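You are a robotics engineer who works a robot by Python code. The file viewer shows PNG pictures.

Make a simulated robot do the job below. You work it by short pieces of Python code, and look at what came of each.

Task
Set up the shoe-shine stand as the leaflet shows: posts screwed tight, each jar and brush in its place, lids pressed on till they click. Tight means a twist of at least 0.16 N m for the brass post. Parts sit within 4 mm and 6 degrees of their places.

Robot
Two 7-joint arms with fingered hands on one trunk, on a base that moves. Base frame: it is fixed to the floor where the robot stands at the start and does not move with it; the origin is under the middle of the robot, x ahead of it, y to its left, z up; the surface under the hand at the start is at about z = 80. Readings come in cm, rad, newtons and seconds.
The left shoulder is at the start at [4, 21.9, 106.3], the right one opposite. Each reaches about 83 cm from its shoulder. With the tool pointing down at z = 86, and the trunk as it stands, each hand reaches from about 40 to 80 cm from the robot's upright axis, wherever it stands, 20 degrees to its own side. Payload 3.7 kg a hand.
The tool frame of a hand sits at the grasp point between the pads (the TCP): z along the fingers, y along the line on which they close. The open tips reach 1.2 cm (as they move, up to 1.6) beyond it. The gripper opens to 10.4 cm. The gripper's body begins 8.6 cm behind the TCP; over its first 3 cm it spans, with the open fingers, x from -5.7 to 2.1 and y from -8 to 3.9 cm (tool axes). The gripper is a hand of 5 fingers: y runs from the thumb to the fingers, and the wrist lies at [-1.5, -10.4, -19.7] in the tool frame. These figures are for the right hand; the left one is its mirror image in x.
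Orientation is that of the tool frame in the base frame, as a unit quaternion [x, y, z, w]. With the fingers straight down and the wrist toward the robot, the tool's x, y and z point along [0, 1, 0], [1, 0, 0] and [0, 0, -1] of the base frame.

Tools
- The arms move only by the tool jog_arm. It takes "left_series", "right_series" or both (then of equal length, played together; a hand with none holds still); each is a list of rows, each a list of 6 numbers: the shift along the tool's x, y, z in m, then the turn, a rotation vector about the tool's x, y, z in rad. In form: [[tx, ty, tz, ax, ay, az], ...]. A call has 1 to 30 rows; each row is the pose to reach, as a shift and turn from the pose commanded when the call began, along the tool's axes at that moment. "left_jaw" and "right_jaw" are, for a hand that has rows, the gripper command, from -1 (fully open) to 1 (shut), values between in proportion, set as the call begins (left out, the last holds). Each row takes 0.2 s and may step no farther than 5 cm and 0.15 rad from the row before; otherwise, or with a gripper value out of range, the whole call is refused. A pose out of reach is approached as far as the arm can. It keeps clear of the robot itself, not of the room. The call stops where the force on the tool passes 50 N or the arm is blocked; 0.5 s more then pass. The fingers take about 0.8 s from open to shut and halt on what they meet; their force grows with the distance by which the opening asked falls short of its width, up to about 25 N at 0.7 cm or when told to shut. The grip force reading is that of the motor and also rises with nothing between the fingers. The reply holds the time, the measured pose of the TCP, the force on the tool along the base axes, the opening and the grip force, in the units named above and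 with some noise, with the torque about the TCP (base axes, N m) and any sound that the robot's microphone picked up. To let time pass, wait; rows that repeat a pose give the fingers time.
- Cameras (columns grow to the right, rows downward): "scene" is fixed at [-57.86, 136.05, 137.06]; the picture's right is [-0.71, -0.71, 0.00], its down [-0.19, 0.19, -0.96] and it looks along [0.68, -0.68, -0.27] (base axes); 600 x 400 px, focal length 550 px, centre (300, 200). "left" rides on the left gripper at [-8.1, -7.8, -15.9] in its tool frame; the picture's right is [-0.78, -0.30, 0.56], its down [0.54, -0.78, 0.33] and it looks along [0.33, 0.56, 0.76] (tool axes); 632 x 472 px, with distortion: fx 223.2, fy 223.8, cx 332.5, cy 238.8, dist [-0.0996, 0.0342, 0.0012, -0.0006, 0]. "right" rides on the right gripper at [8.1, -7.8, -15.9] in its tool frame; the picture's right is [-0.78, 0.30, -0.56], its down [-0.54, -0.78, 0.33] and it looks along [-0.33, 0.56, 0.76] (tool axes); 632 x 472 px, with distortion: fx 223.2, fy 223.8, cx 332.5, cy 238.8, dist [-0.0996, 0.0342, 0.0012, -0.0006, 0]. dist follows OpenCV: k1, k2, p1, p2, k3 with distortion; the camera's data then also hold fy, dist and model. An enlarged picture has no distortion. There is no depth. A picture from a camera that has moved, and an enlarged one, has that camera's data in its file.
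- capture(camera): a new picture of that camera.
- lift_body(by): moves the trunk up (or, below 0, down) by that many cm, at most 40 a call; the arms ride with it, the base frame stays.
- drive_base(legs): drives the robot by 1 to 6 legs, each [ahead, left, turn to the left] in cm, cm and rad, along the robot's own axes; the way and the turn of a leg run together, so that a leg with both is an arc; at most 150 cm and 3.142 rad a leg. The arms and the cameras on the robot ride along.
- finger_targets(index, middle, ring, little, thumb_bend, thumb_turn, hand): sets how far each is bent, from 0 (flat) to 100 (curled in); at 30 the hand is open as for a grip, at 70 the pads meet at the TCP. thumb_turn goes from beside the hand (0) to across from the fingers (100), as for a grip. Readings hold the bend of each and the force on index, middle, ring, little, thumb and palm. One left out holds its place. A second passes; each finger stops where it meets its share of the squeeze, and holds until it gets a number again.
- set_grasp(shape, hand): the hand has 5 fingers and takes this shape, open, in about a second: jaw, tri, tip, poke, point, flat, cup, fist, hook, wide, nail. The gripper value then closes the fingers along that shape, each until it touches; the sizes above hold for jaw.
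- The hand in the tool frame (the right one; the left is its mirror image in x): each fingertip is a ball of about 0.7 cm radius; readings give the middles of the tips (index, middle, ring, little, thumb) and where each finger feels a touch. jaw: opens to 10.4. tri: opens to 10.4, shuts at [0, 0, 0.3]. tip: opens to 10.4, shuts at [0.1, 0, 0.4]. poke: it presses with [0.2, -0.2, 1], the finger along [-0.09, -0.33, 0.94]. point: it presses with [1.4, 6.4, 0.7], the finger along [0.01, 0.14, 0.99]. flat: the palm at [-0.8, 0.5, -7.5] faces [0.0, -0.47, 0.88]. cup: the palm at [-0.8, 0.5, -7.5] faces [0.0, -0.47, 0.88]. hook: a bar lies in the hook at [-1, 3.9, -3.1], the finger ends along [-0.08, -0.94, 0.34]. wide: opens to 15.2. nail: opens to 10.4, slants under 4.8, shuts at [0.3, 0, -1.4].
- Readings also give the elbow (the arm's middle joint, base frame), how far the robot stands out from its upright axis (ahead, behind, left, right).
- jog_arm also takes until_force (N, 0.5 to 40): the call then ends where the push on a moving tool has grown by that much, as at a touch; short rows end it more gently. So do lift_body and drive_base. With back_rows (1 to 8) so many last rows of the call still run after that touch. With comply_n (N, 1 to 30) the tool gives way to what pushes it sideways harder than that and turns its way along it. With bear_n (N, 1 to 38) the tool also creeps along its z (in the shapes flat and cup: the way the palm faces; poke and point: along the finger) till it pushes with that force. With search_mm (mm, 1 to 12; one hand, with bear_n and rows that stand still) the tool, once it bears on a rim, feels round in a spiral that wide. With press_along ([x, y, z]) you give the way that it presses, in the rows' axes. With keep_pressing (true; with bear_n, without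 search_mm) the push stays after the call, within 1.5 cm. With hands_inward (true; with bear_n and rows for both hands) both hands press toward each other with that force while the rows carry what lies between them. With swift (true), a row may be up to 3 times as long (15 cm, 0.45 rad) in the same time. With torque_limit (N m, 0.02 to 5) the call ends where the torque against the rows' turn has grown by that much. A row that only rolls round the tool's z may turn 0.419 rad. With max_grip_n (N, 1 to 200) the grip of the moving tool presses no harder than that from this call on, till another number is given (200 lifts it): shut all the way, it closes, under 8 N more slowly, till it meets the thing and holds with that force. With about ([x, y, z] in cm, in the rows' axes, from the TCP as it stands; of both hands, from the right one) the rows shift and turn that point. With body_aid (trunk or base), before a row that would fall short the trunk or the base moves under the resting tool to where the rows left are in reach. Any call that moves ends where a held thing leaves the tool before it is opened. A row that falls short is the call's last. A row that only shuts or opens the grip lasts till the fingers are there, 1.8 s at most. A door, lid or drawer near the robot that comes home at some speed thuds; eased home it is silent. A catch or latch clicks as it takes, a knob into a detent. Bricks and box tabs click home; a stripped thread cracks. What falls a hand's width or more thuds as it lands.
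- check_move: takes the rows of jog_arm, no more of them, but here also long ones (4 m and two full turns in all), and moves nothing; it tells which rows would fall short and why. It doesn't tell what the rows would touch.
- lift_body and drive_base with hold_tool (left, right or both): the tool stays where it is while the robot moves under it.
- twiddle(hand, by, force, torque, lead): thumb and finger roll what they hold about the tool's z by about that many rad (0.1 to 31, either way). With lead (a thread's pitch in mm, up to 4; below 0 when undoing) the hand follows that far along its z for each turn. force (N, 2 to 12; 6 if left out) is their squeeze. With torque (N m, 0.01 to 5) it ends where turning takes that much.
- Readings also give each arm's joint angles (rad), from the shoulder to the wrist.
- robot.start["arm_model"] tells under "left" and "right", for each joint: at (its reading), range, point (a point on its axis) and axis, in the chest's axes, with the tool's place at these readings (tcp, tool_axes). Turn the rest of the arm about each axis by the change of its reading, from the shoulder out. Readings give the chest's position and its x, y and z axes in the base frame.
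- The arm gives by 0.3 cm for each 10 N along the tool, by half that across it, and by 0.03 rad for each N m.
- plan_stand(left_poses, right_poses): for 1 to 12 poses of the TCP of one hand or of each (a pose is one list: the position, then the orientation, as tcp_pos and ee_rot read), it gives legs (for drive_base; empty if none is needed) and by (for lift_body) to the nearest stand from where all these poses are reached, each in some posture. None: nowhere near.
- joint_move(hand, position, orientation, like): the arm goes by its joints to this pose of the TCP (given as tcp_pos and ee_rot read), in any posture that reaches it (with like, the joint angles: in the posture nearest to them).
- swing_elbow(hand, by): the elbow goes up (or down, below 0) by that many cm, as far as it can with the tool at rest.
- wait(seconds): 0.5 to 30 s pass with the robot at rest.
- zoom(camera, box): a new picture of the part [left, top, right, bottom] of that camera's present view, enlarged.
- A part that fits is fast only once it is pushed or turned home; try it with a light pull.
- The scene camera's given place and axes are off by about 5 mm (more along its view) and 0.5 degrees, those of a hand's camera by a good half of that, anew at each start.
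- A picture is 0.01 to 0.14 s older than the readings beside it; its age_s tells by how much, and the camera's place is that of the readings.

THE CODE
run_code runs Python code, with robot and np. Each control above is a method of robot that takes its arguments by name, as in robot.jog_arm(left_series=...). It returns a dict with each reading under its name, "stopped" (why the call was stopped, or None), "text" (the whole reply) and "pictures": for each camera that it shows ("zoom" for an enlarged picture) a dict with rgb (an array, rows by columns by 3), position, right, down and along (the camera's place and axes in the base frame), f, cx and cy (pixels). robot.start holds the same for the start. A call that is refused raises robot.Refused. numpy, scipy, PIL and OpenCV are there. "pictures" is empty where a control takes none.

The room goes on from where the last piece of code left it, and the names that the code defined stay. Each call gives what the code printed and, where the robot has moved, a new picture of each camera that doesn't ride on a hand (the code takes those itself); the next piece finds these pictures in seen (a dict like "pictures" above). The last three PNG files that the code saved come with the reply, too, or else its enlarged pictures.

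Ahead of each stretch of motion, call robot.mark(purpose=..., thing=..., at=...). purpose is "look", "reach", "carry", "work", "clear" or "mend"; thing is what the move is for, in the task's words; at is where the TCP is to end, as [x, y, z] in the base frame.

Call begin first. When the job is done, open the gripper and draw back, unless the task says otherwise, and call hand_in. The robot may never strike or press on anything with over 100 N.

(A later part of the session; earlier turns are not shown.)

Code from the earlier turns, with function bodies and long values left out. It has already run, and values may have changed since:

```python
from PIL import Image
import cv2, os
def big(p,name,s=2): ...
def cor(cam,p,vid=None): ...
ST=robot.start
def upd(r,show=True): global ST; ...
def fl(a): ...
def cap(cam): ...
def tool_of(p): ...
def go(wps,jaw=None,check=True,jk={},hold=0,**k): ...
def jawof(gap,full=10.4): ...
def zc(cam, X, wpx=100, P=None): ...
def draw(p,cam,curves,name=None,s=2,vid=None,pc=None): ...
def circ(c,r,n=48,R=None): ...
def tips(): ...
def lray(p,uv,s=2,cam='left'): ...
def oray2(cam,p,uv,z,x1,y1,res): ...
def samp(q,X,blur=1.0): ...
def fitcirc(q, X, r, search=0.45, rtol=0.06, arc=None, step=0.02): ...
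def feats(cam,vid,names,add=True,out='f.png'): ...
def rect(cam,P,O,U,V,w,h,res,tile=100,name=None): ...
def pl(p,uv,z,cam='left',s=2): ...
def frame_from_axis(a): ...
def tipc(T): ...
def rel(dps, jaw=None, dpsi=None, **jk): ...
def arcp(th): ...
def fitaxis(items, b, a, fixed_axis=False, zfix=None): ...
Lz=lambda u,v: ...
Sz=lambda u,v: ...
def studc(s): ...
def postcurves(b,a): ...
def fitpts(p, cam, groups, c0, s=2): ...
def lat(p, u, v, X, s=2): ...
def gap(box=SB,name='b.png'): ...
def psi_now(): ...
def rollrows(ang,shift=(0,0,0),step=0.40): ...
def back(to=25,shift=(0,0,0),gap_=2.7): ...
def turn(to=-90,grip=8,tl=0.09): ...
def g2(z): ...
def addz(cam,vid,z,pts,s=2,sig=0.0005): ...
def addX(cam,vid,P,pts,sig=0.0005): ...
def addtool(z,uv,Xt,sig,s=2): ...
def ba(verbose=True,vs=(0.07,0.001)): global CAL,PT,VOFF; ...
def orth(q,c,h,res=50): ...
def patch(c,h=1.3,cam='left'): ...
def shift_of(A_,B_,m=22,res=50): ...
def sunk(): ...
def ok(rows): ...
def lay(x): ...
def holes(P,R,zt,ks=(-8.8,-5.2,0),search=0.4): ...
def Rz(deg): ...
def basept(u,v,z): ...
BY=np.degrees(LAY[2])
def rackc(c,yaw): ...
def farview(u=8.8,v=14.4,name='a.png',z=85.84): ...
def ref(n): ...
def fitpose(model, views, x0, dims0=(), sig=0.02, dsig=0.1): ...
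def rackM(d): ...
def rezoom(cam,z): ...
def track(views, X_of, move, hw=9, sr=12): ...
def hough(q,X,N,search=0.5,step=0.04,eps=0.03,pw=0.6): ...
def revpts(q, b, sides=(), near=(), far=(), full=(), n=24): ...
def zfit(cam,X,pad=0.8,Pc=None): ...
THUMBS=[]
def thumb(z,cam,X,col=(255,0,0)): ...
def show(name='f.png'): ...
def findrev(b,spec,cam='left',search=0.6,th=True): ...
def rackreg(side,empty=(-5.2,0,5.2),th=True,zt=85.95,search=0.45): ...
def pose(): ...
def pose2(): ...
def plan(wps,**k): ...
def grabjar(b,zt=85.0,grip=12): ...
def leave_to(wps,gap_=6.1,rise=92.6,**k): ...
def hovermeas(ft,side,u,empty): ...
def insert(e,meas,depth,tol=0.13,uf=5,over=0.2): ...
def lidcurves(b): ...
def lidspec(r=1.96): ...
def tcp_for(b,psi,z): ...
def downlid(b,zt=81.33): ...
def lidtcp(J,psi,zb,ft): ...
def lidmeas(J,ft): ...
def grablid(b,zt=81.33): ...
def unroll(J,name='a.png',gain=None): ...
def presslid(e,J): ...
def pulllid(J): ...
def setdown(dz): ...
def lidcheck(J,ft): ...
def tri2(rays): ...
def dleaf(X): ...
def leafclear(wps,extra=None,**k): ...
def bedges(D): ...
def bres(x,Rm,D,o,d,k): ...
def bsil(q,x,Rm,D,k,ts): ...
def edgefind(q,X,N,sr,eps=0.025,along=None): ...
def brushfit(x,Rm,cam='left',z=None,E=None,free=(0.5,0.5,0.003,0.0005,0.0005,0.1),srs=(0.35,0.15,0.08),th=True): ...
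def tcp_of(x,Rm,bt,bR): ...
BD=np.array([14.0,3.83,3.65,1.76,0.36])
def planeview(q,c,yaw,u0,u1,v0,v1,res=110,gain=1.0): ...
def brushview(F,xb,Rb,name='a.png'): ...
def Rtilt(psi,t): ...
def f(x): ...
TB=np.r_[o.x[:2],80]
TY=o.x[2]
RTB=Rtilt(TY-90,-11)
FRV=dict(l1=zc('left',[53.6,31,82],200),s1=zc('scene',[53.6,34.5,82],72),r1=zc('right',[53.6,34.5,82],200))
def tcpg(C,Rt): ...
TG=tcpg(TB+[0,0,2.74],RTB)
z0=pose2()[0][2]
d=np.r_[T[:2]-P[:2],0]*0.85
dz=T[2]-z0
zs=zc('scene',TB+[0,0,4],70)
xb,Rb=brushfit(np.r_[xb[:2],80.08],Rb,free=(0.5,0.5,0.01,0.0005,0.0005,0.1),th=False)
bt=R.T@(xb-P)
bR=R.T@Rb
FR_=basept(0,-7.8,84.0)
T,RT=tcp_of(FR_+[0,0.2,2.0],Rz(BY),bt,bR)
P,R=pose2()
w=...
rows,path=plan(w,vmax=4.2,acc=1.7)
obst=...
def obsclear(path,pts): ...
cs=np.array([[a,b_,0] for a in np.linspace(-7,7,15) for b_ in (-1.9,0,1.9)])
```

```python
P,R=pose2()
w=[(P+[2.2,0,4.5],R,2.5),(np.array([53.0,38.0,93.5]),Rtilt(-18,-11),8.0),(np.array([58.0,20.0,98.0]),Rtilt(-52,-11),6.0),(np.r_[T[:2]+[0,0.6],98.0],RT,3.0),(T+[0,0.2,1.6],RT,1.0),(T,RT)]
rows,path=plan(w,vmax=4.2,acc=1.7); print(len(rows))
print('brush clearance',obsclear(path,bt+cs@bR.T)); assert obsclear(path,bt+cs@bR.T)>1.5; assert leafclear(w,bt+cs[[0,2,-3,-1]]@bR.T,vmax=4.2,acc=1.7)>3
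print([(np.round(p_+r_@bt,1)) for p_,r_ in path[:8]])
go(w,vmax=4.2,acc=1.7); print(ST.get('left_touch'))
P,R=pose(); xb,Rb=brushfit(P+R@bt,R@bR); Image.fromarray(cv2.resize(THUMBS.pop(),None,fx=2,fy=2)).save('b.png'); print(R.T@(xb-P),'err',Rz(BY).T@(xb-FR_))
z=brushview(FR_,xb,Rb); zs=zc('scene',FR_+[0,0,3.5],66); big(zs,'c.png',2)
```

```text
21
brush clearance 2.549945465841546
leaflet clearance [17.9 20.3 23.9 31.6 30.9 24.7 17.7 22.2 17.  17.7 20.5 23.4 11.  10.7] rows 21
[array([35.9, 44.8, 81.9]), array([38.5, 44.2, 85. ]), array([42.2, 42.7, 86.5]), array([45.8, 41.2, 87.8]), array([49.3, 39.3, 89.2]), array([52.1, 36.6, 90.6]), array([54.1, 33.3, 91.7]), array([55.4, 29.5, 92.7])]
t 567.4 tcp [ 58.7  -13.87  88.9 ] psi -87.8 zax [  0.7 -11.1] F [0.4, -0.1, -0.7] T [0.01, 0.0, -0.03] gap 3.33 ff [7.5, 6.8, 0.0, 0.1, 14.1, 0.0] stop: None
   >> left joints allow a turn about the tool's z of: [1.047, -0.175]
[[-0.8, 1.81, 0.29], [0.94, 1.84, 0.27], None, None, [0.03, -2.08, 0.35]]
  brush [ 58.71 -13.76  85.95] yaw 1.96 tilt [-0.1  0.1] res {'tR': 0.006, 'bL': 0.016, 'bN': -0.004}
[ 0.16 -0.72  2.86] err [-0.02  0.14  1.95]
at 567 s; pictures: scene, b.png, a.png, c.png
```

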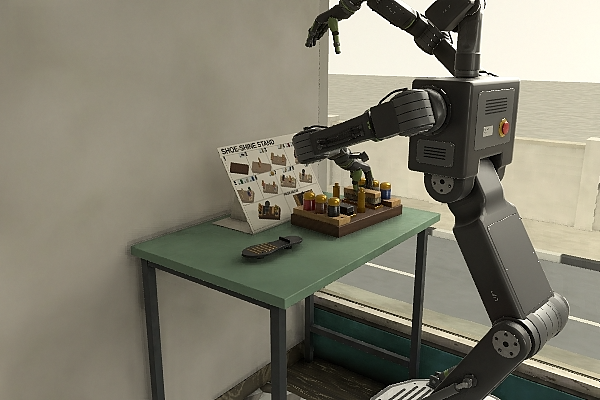

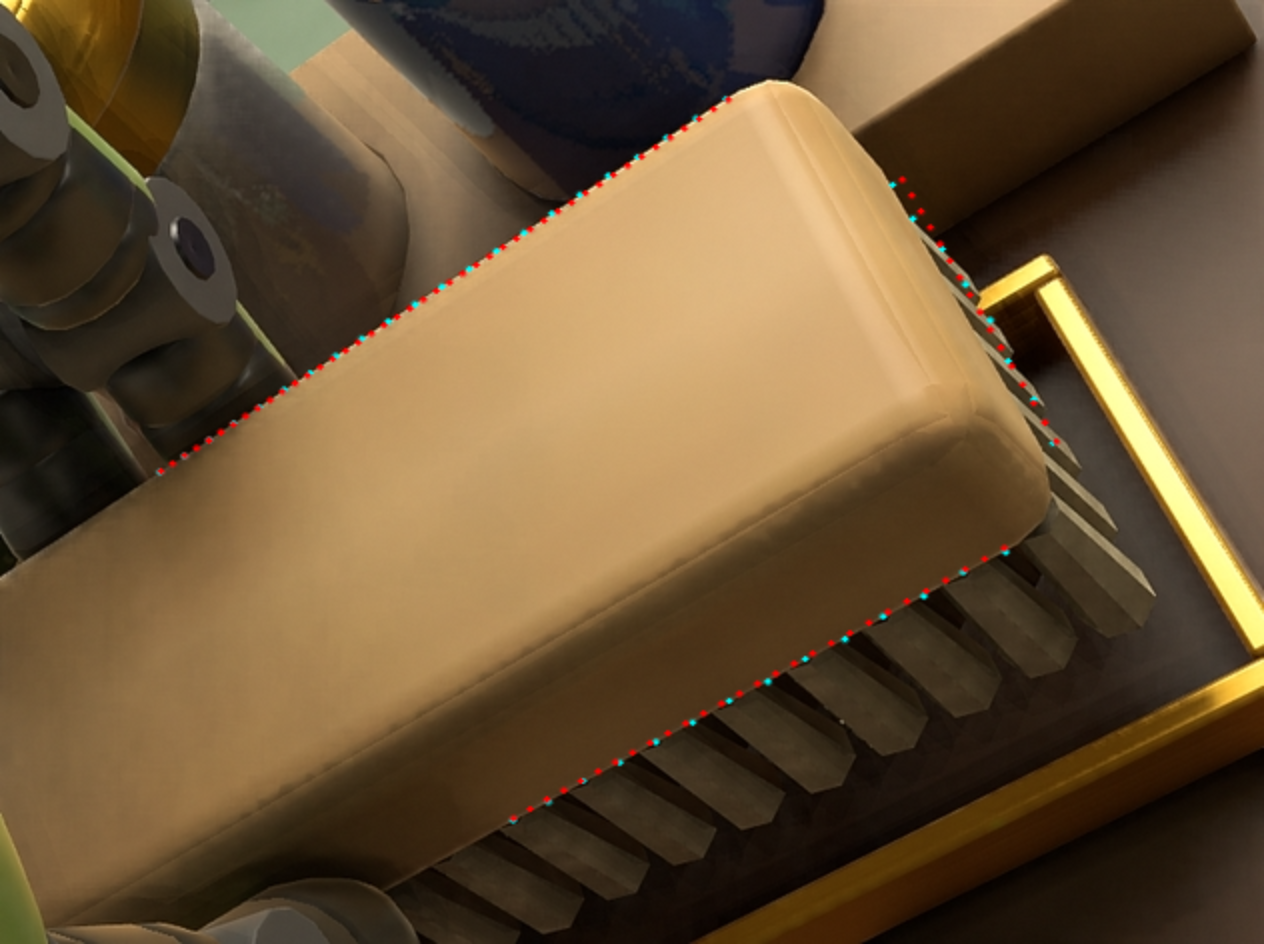

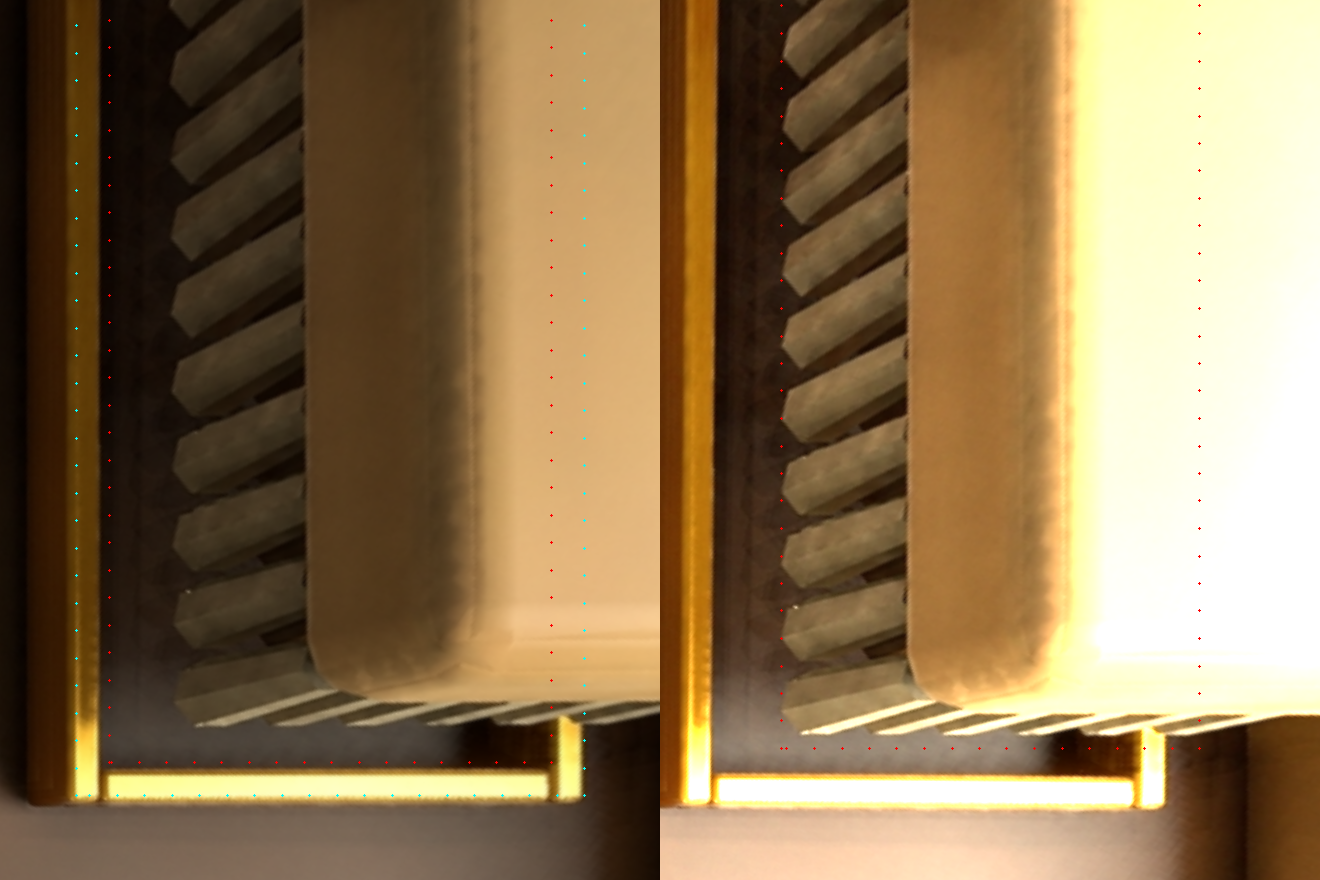

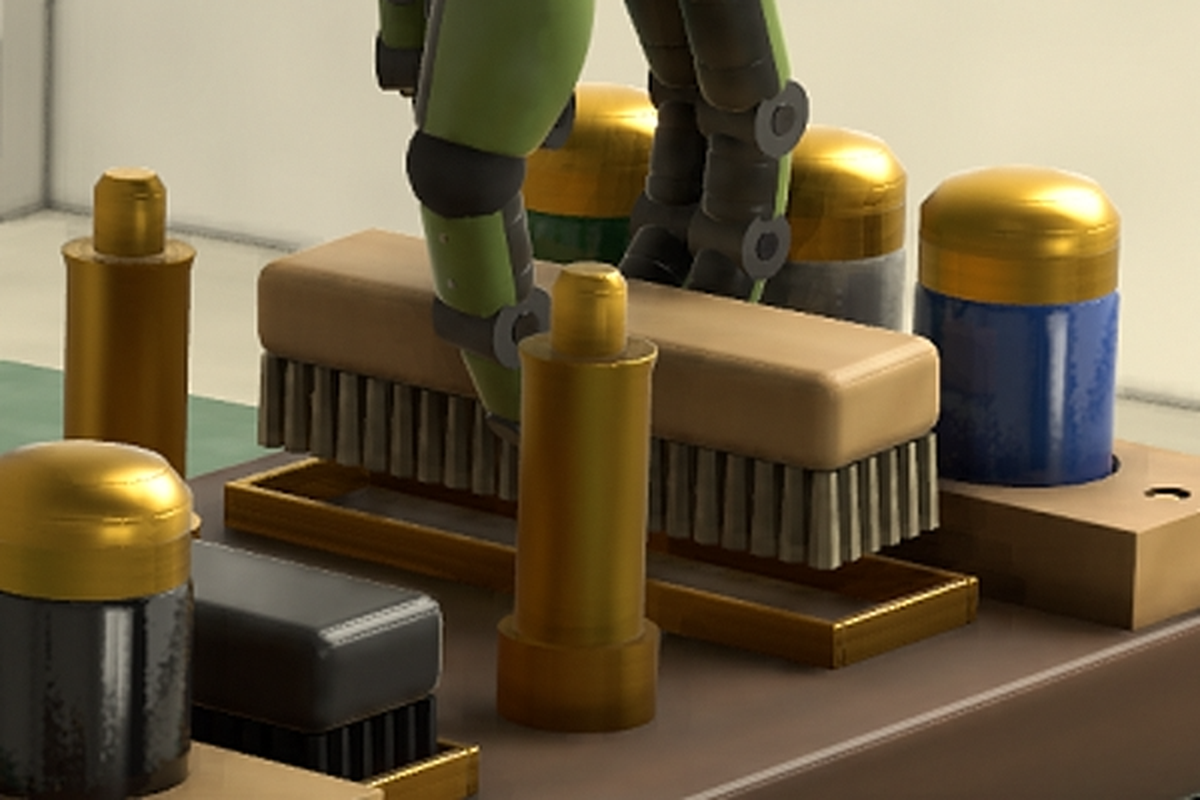

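```python
d=Rz(BY)@np.array([-0.09,-0.09,0])*0.8
rel([d*.6+[0,0,-0.35],d+[0,0,-0.72]],dpsi=[-0.3,-0.45])
HANDE={'tR':(-6.3,-0.5,22),'bL':(-6.3,-2.0,14),'vNR':(2.3,3.2,6),'tN':(-1.5,-0.5,4)}
P,R=pose(); xb,Rb=brushfit(P+R@bt,R@bR,E={'tR':(-6.3,-0.5,22),'bL':(-6.3,-2.0,14),'bN':(-1.5,-1.0,6)}); THUMBS.clear(); print(R.T@(xb-P),'err',Rz(BY).T@(xb-FR_))
z=brushview(FR_,xb,Rb); zs=zc('scene',FR_+[0,0,2.5],60)
cv=[(np.vstack([bsil(cor('scene',zs),xb,Rb,BD,k,np.linspace(*v))[0] for k,v in {'tR':(-6.6,6.6,40),'bL':(-6.6,6.6,40),'bN':(-1.5,1.5,10),'vNR':(2.1,3.3,5),'vFL':(2.1,3.3,5)}.items()]),(255,0,0)),(np.array([FR_+Rz(BY)@[a,b_,0.89] for a in (-7.44,7.44) for b_ in (-2.34,2.34)]),(0,255,255))]
draw(zs,'scene',cv,'c.png')
```

```text
t 568.2 tcp [ 58.48 -13.99  88.18] psi -88.3 zax [  0.2 -10.8] F [0.6, 0.7, -0.7] T [-0.01, 0.0, 0.03] gap 3.33 ff [7.4, 7.2, 0.0, 0.0, 14.3, 0.0] stop: None
   >> left joints allow a turn about the tool's z of: [1.047, -0.175]
  brush [ 58.78 -13.74  85.12] yaw 1.65 tilt [ 0.1 -0.1] res {'tR': 0.007, 'bL': 0.018, 'bN': -0.001}
[ 0.25 -0.72  2.86] err [0.05 0.15 1.12]
at 568 s; pictures: scene, a.png, c.png
```

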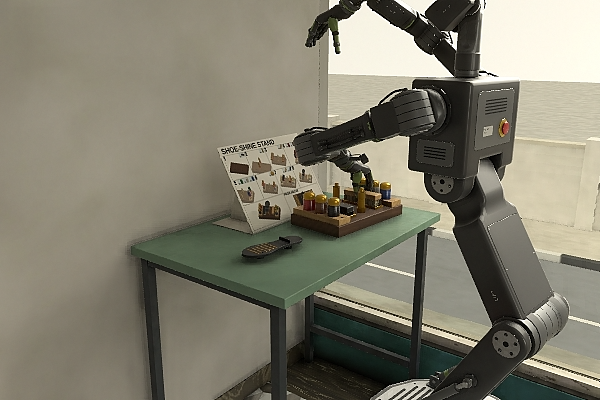

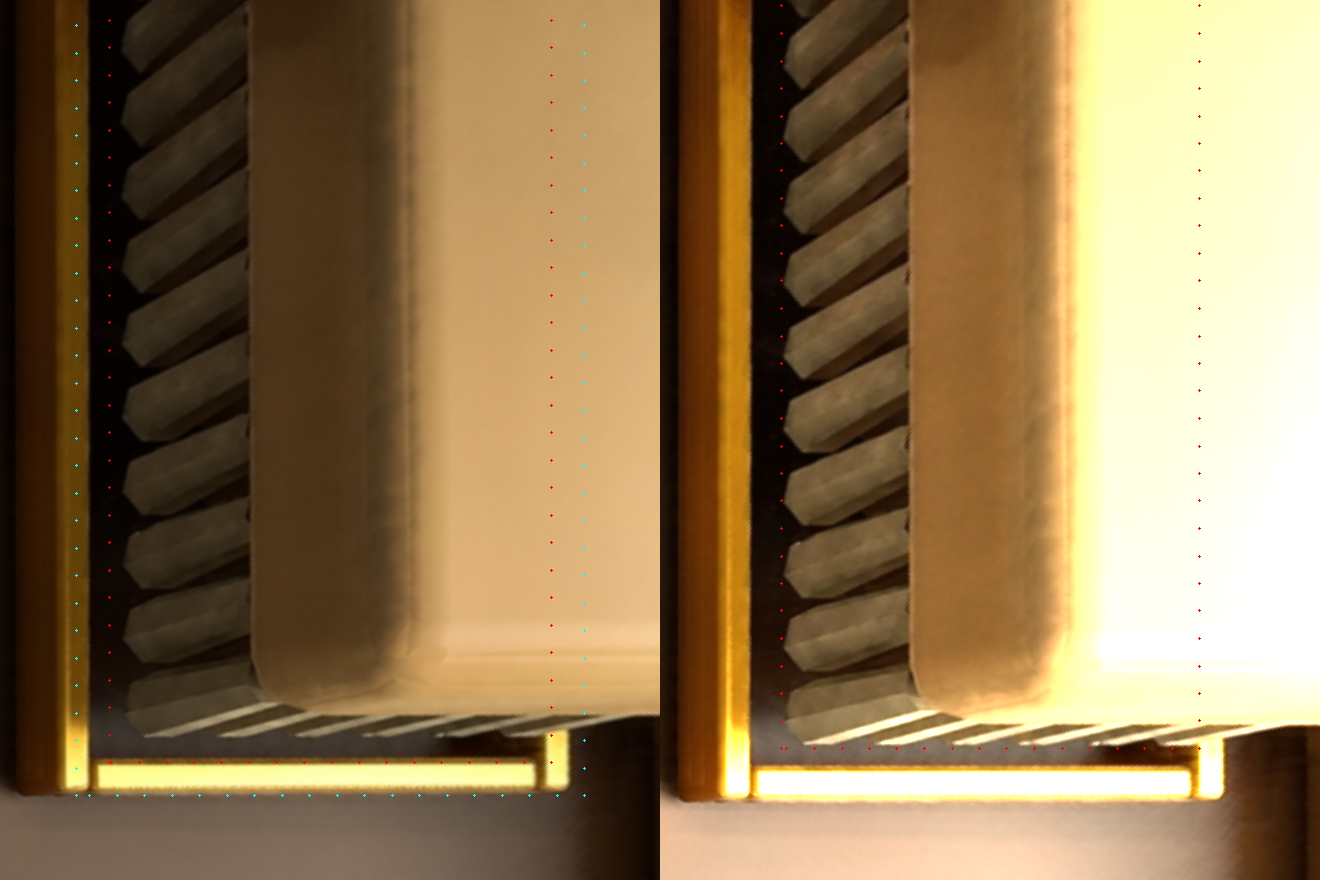

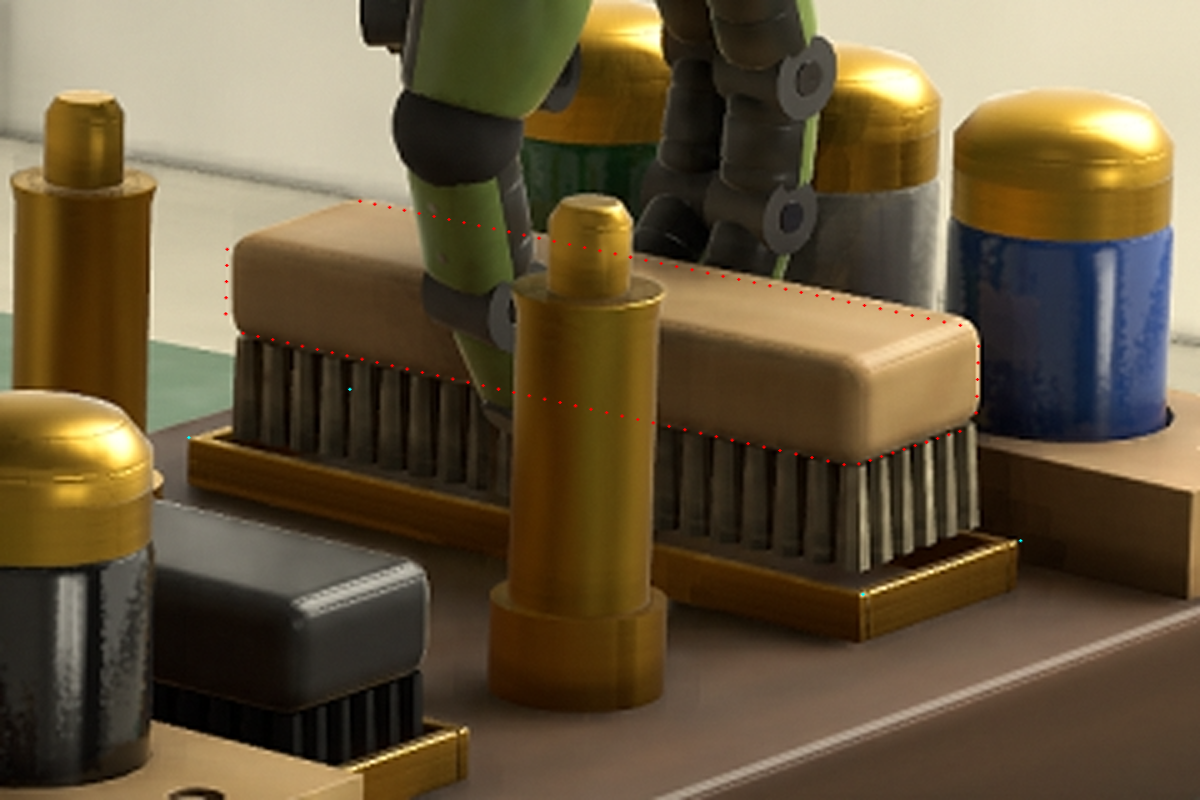

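```python
z0=pose2()[0][2]; d=Rz(BY)@np.array([0.0,0.05,0])*0.8
r=rel([d+[0,0,-z] for z in (0.12,0.32,0.55,0.85,1.08,1.25,1.42)],until_force=3); print('gone',z0-pose2()[0][2],ST.get('left_touch'))
P,R=pose(); xb,Rb=brushfit(P+R@bt,R@bR,E={'tR':(-6.3,-0.5,22),'bL':(-6.3,-2.0,14),'bN':(-1.5,-1.0,6)}); THUMBS.clear(); print(R.T@(xb-P),'err',Rz(BY).T@(xb-FR_))
zs=zc('scene',FR_+[0,0,3.5],66); big(zs,'c.png',2)
big(FRV['s1'],'a.png',2); big(FRV['l3'],'b.png',2)
```

```text
t 570.1 tcp [ 58.4  -13.78  87.1 ] psi -88.3 zax [  0.3 -10.8] F [-0.2, 0.2, -0.9] T [-0.02, -0.01, -0.01] gap 3.33 ff [7.6, 7.4, 0.0, 0.0, 14.8, 0.0] stop: stopped in row 7 (left hand): the force on the tool changed by as much as was asked; the commanded pose now lies on the row's line, as far along as the tool got
   >> left joints allow a turn about the tool's z of: [1.047, -0.175] | stopped in row 7 (left hand): the force on the tool changed by as much as was asked; the commanded pose now lies on the row's line, as far along as the tool got
gone 0.9970302508799591 [[-0.78, 1.8, 0.26], [0.91, 1.88, 0.36], None, None, [0.09, -2.0, 0.43]]
  brush [ 58.82 -13.59  84.3 ] yaw 1.33 tilt [-0.1 -0.2] res {'tR': 0.0, 'bL': -0.0, 'bN': -0.0}
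[ 0.25 -0.77  2.76] err [0.1 0.3 0.3]
at 570 s; pictures: scene, c.png, a.png, b.png
```

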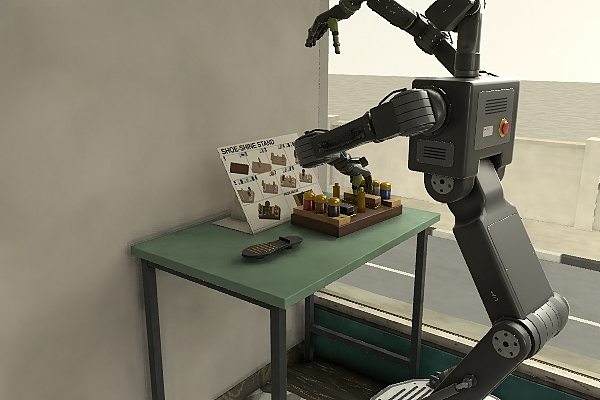

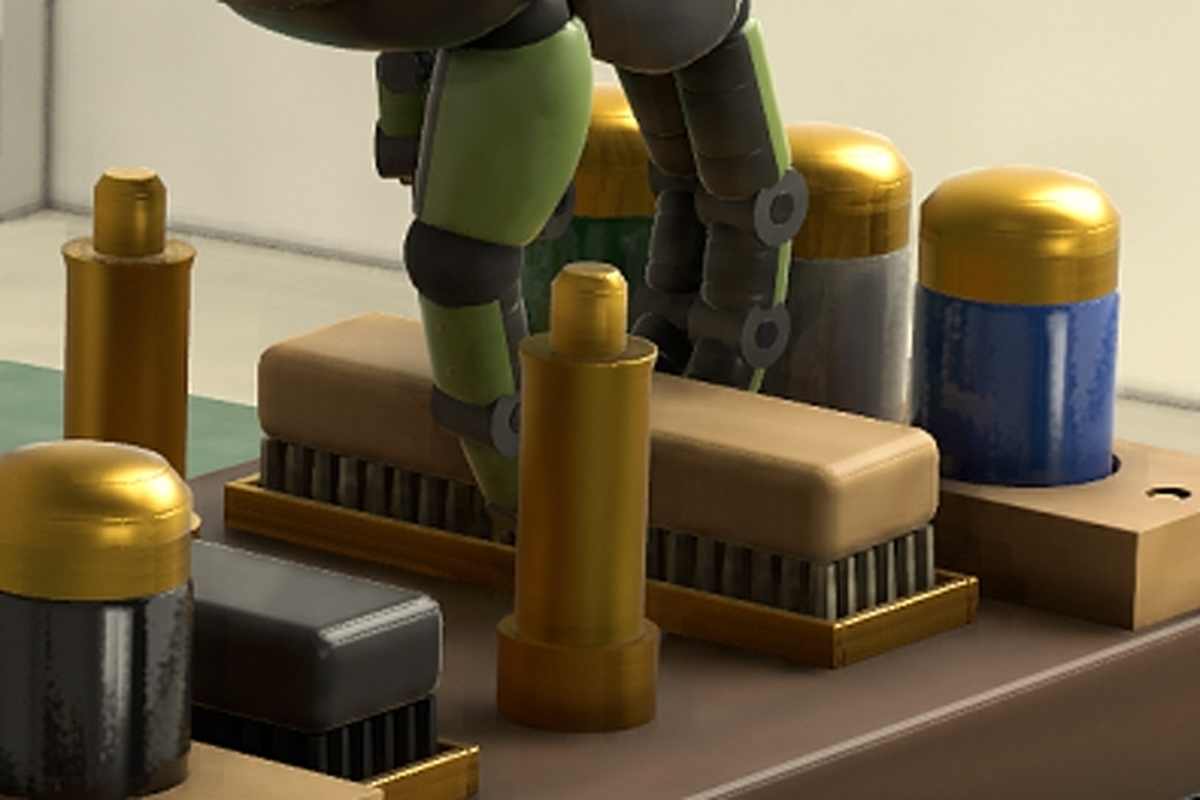

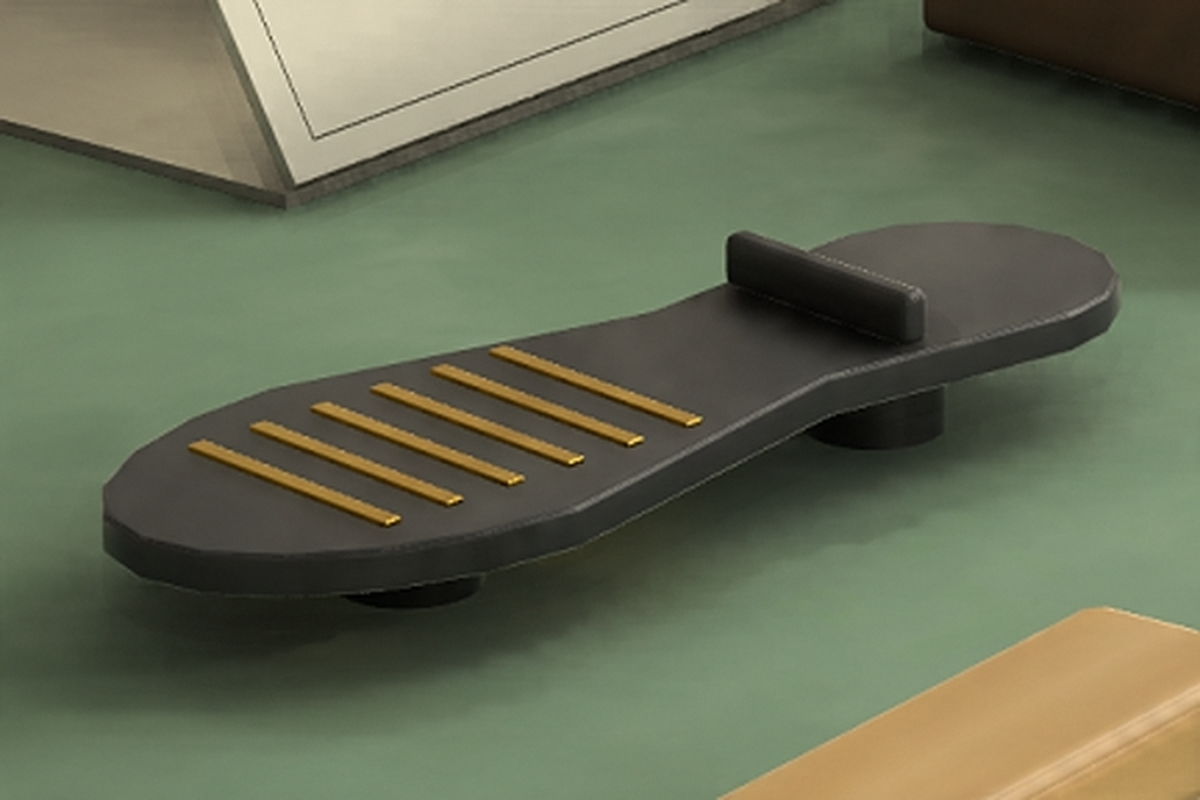

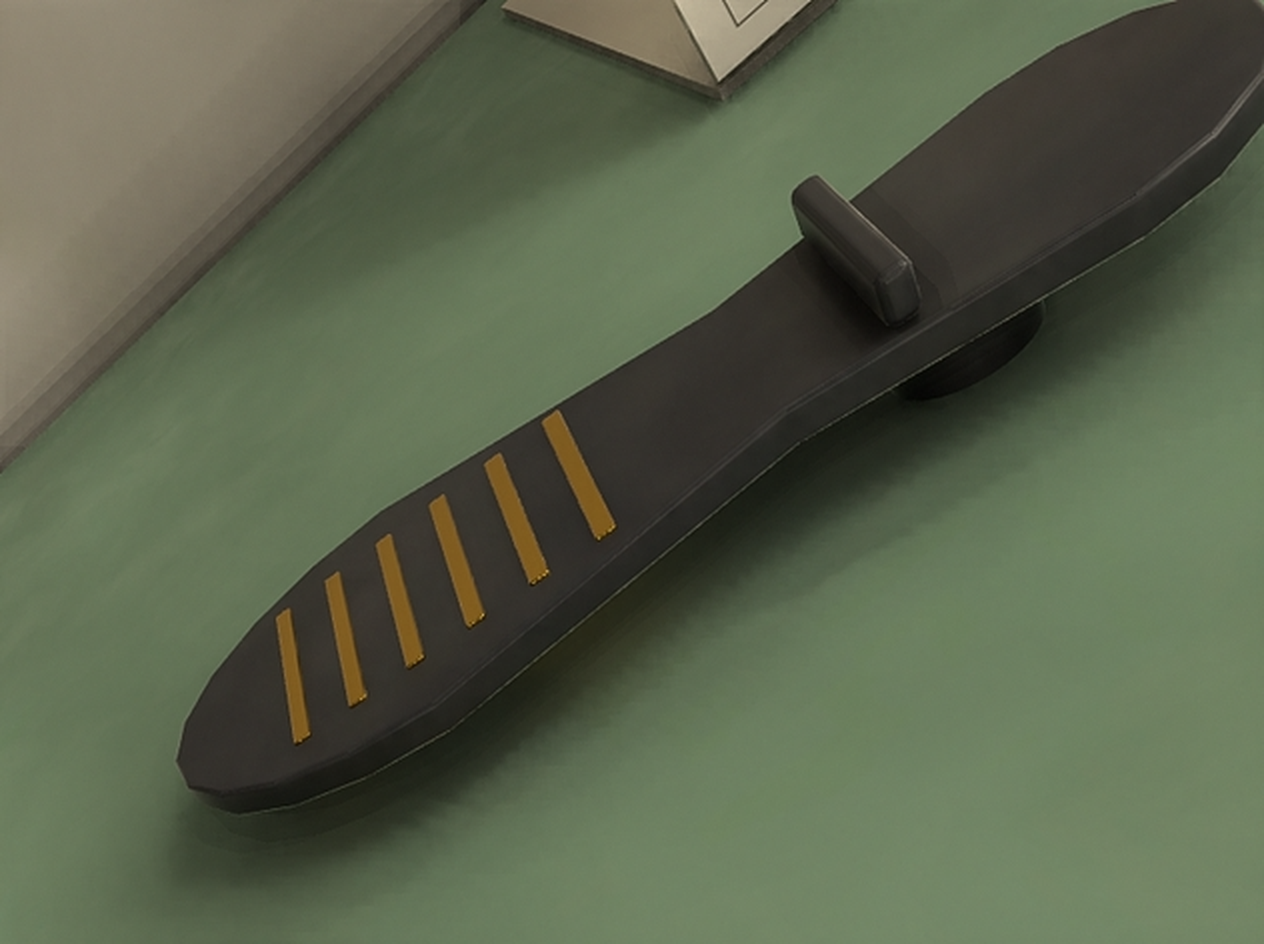

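```python
zl=zc('left',basept(0,-12.2,90),110); big(zl,'a.png',2)
zs=zc('scene',basept(0,-14,89),36); draw(zs,'scene',[(circ(basept(0,-14.4,z_),2.0,48),(255,0,0)) for z_ in (85.95,89.5)],'b.png')
zr=zc('right',basept(0,-12,89),60); big(zr,'c.png',2)
print(ST['left_bend'],ST['left_fingertips'],ST['left_finger forces'])
```

```text
[58.0, 58.0, 100.0, 100.0, 55.0, 100.0] [[-0.81, 2.32, 0.39], [0.92, 2.27, 0.29], [2.6, -0.55, -6.45], [3.73, -0.66, -6.97], [0.02, -2.64, 0.36]] [7.6, 7.4, 0.0, 0.0, 14.8, 0.0]
at 570 s; pictures: a.png, b.png, c.png
```

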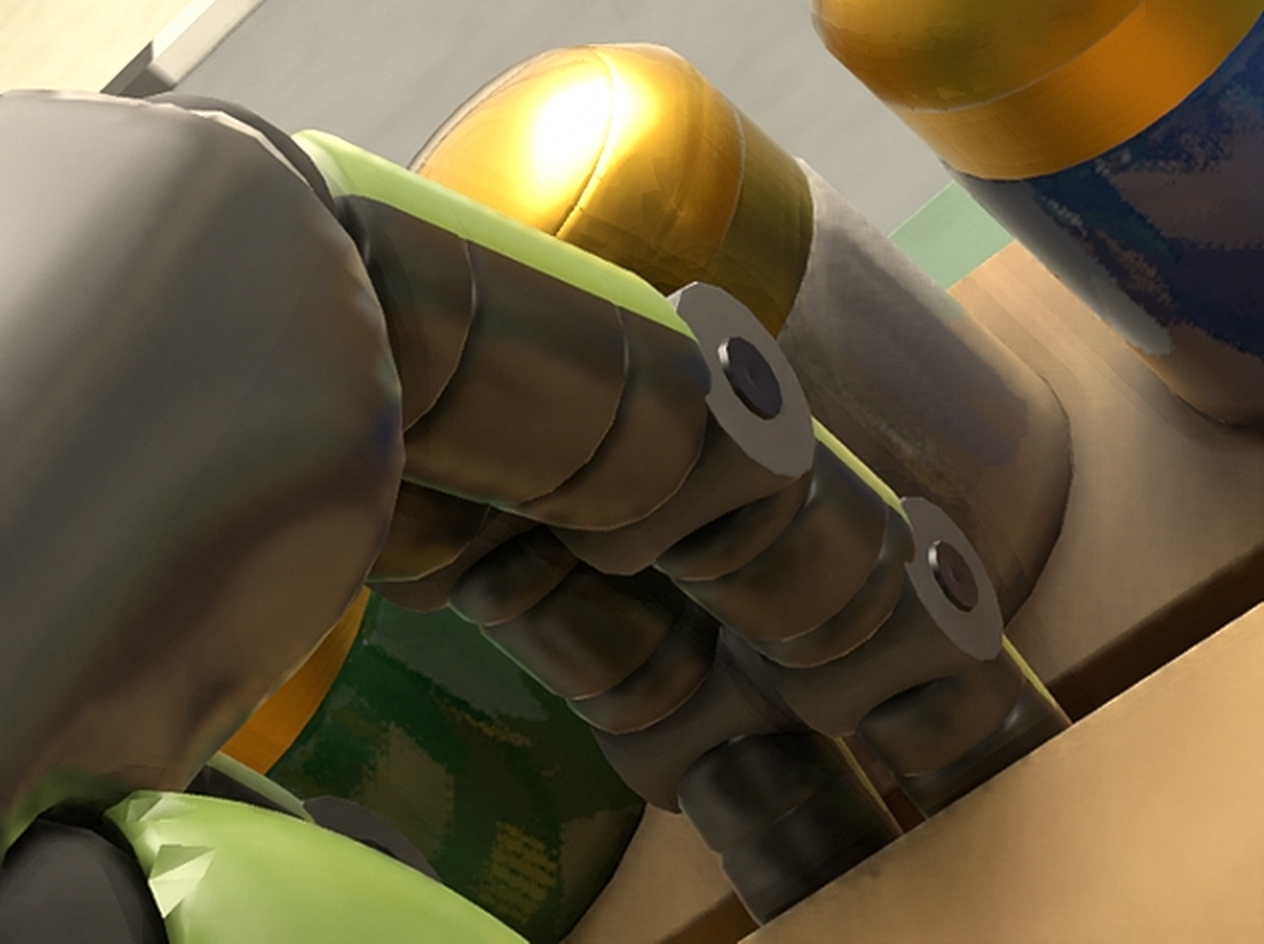

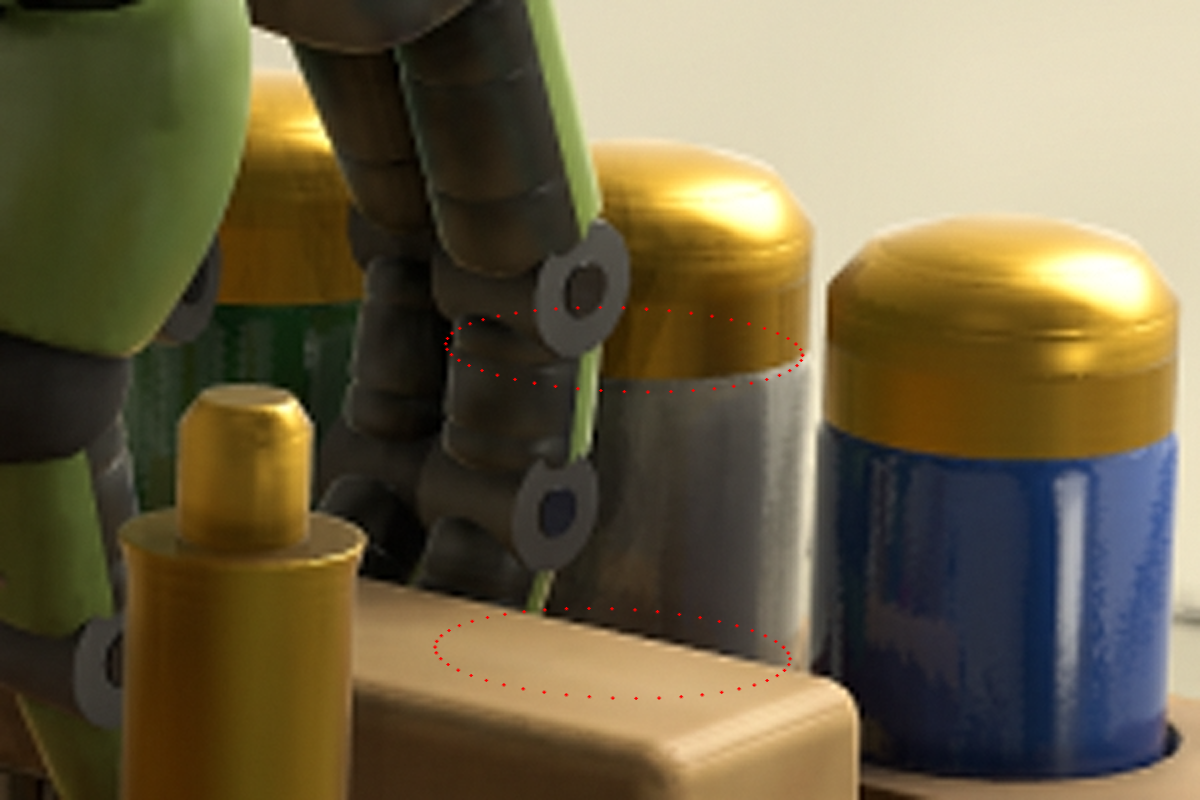

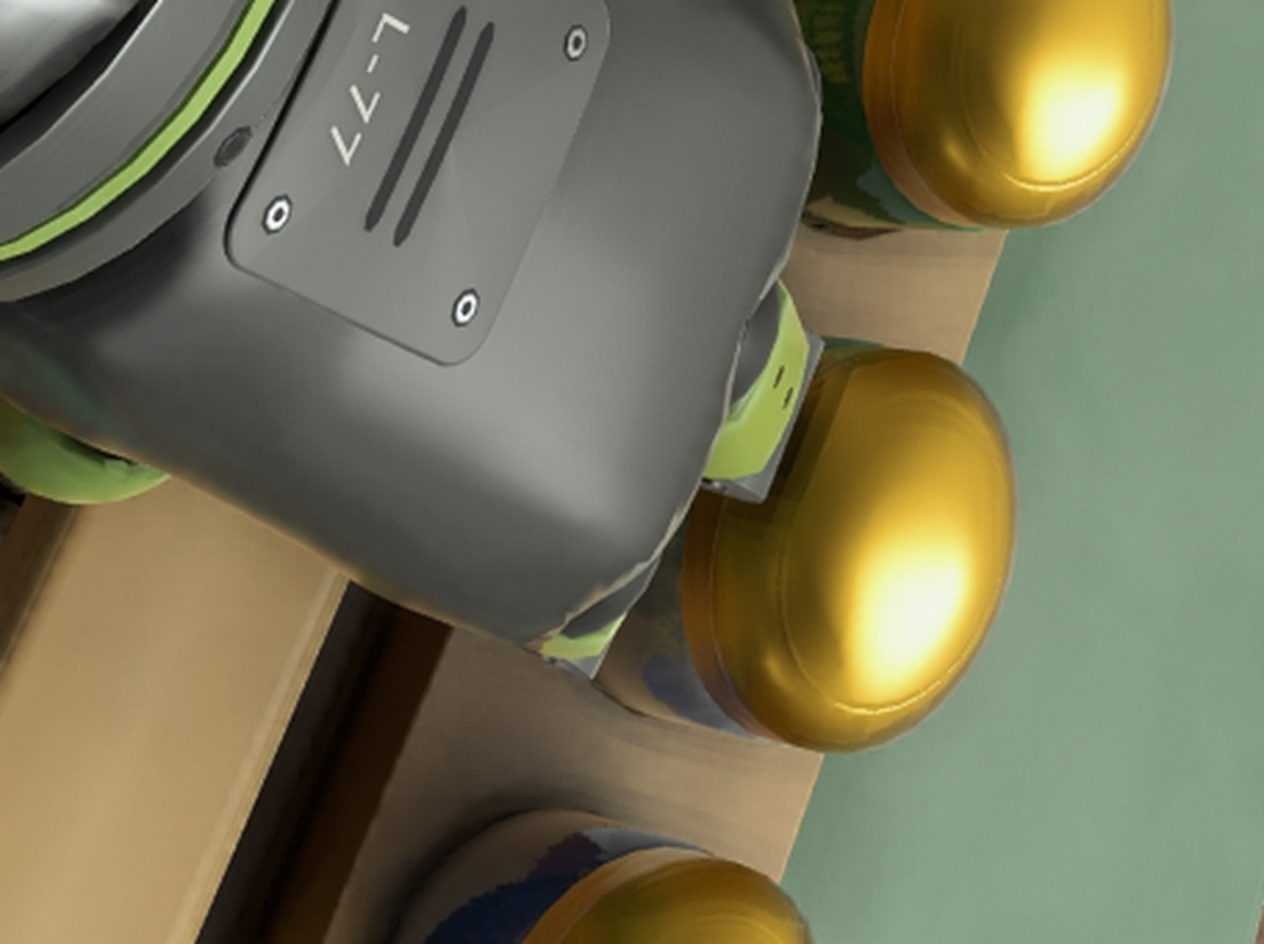

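```python
c0=np.array([53.6,34.5,82.3])
ims=[]
for k,cam in (('l1','left'),('r1','right'),('s1','scene'),('l2','left')):
    q=cor(cam,FRV[k]); im,px=planeview(q,c0,90,-12,12,-5,5,res=42,gain=1.5)
    for u in range(-12,13,1):
        for v in range(-5,6,1): cv2.circle(im,px(u,v),1,(0,255,255) if u%5 or v%5 else (255,0,0),-1)
    ims.append(im)
Image.fromarray(np.hstack(ims)).save('a.png'); big(FRV['l2'],'b.png',2); big(FRV['l1'],'c.png',2)
```

```text
at 570 s; pictures: a.png, b.png, c.png
```

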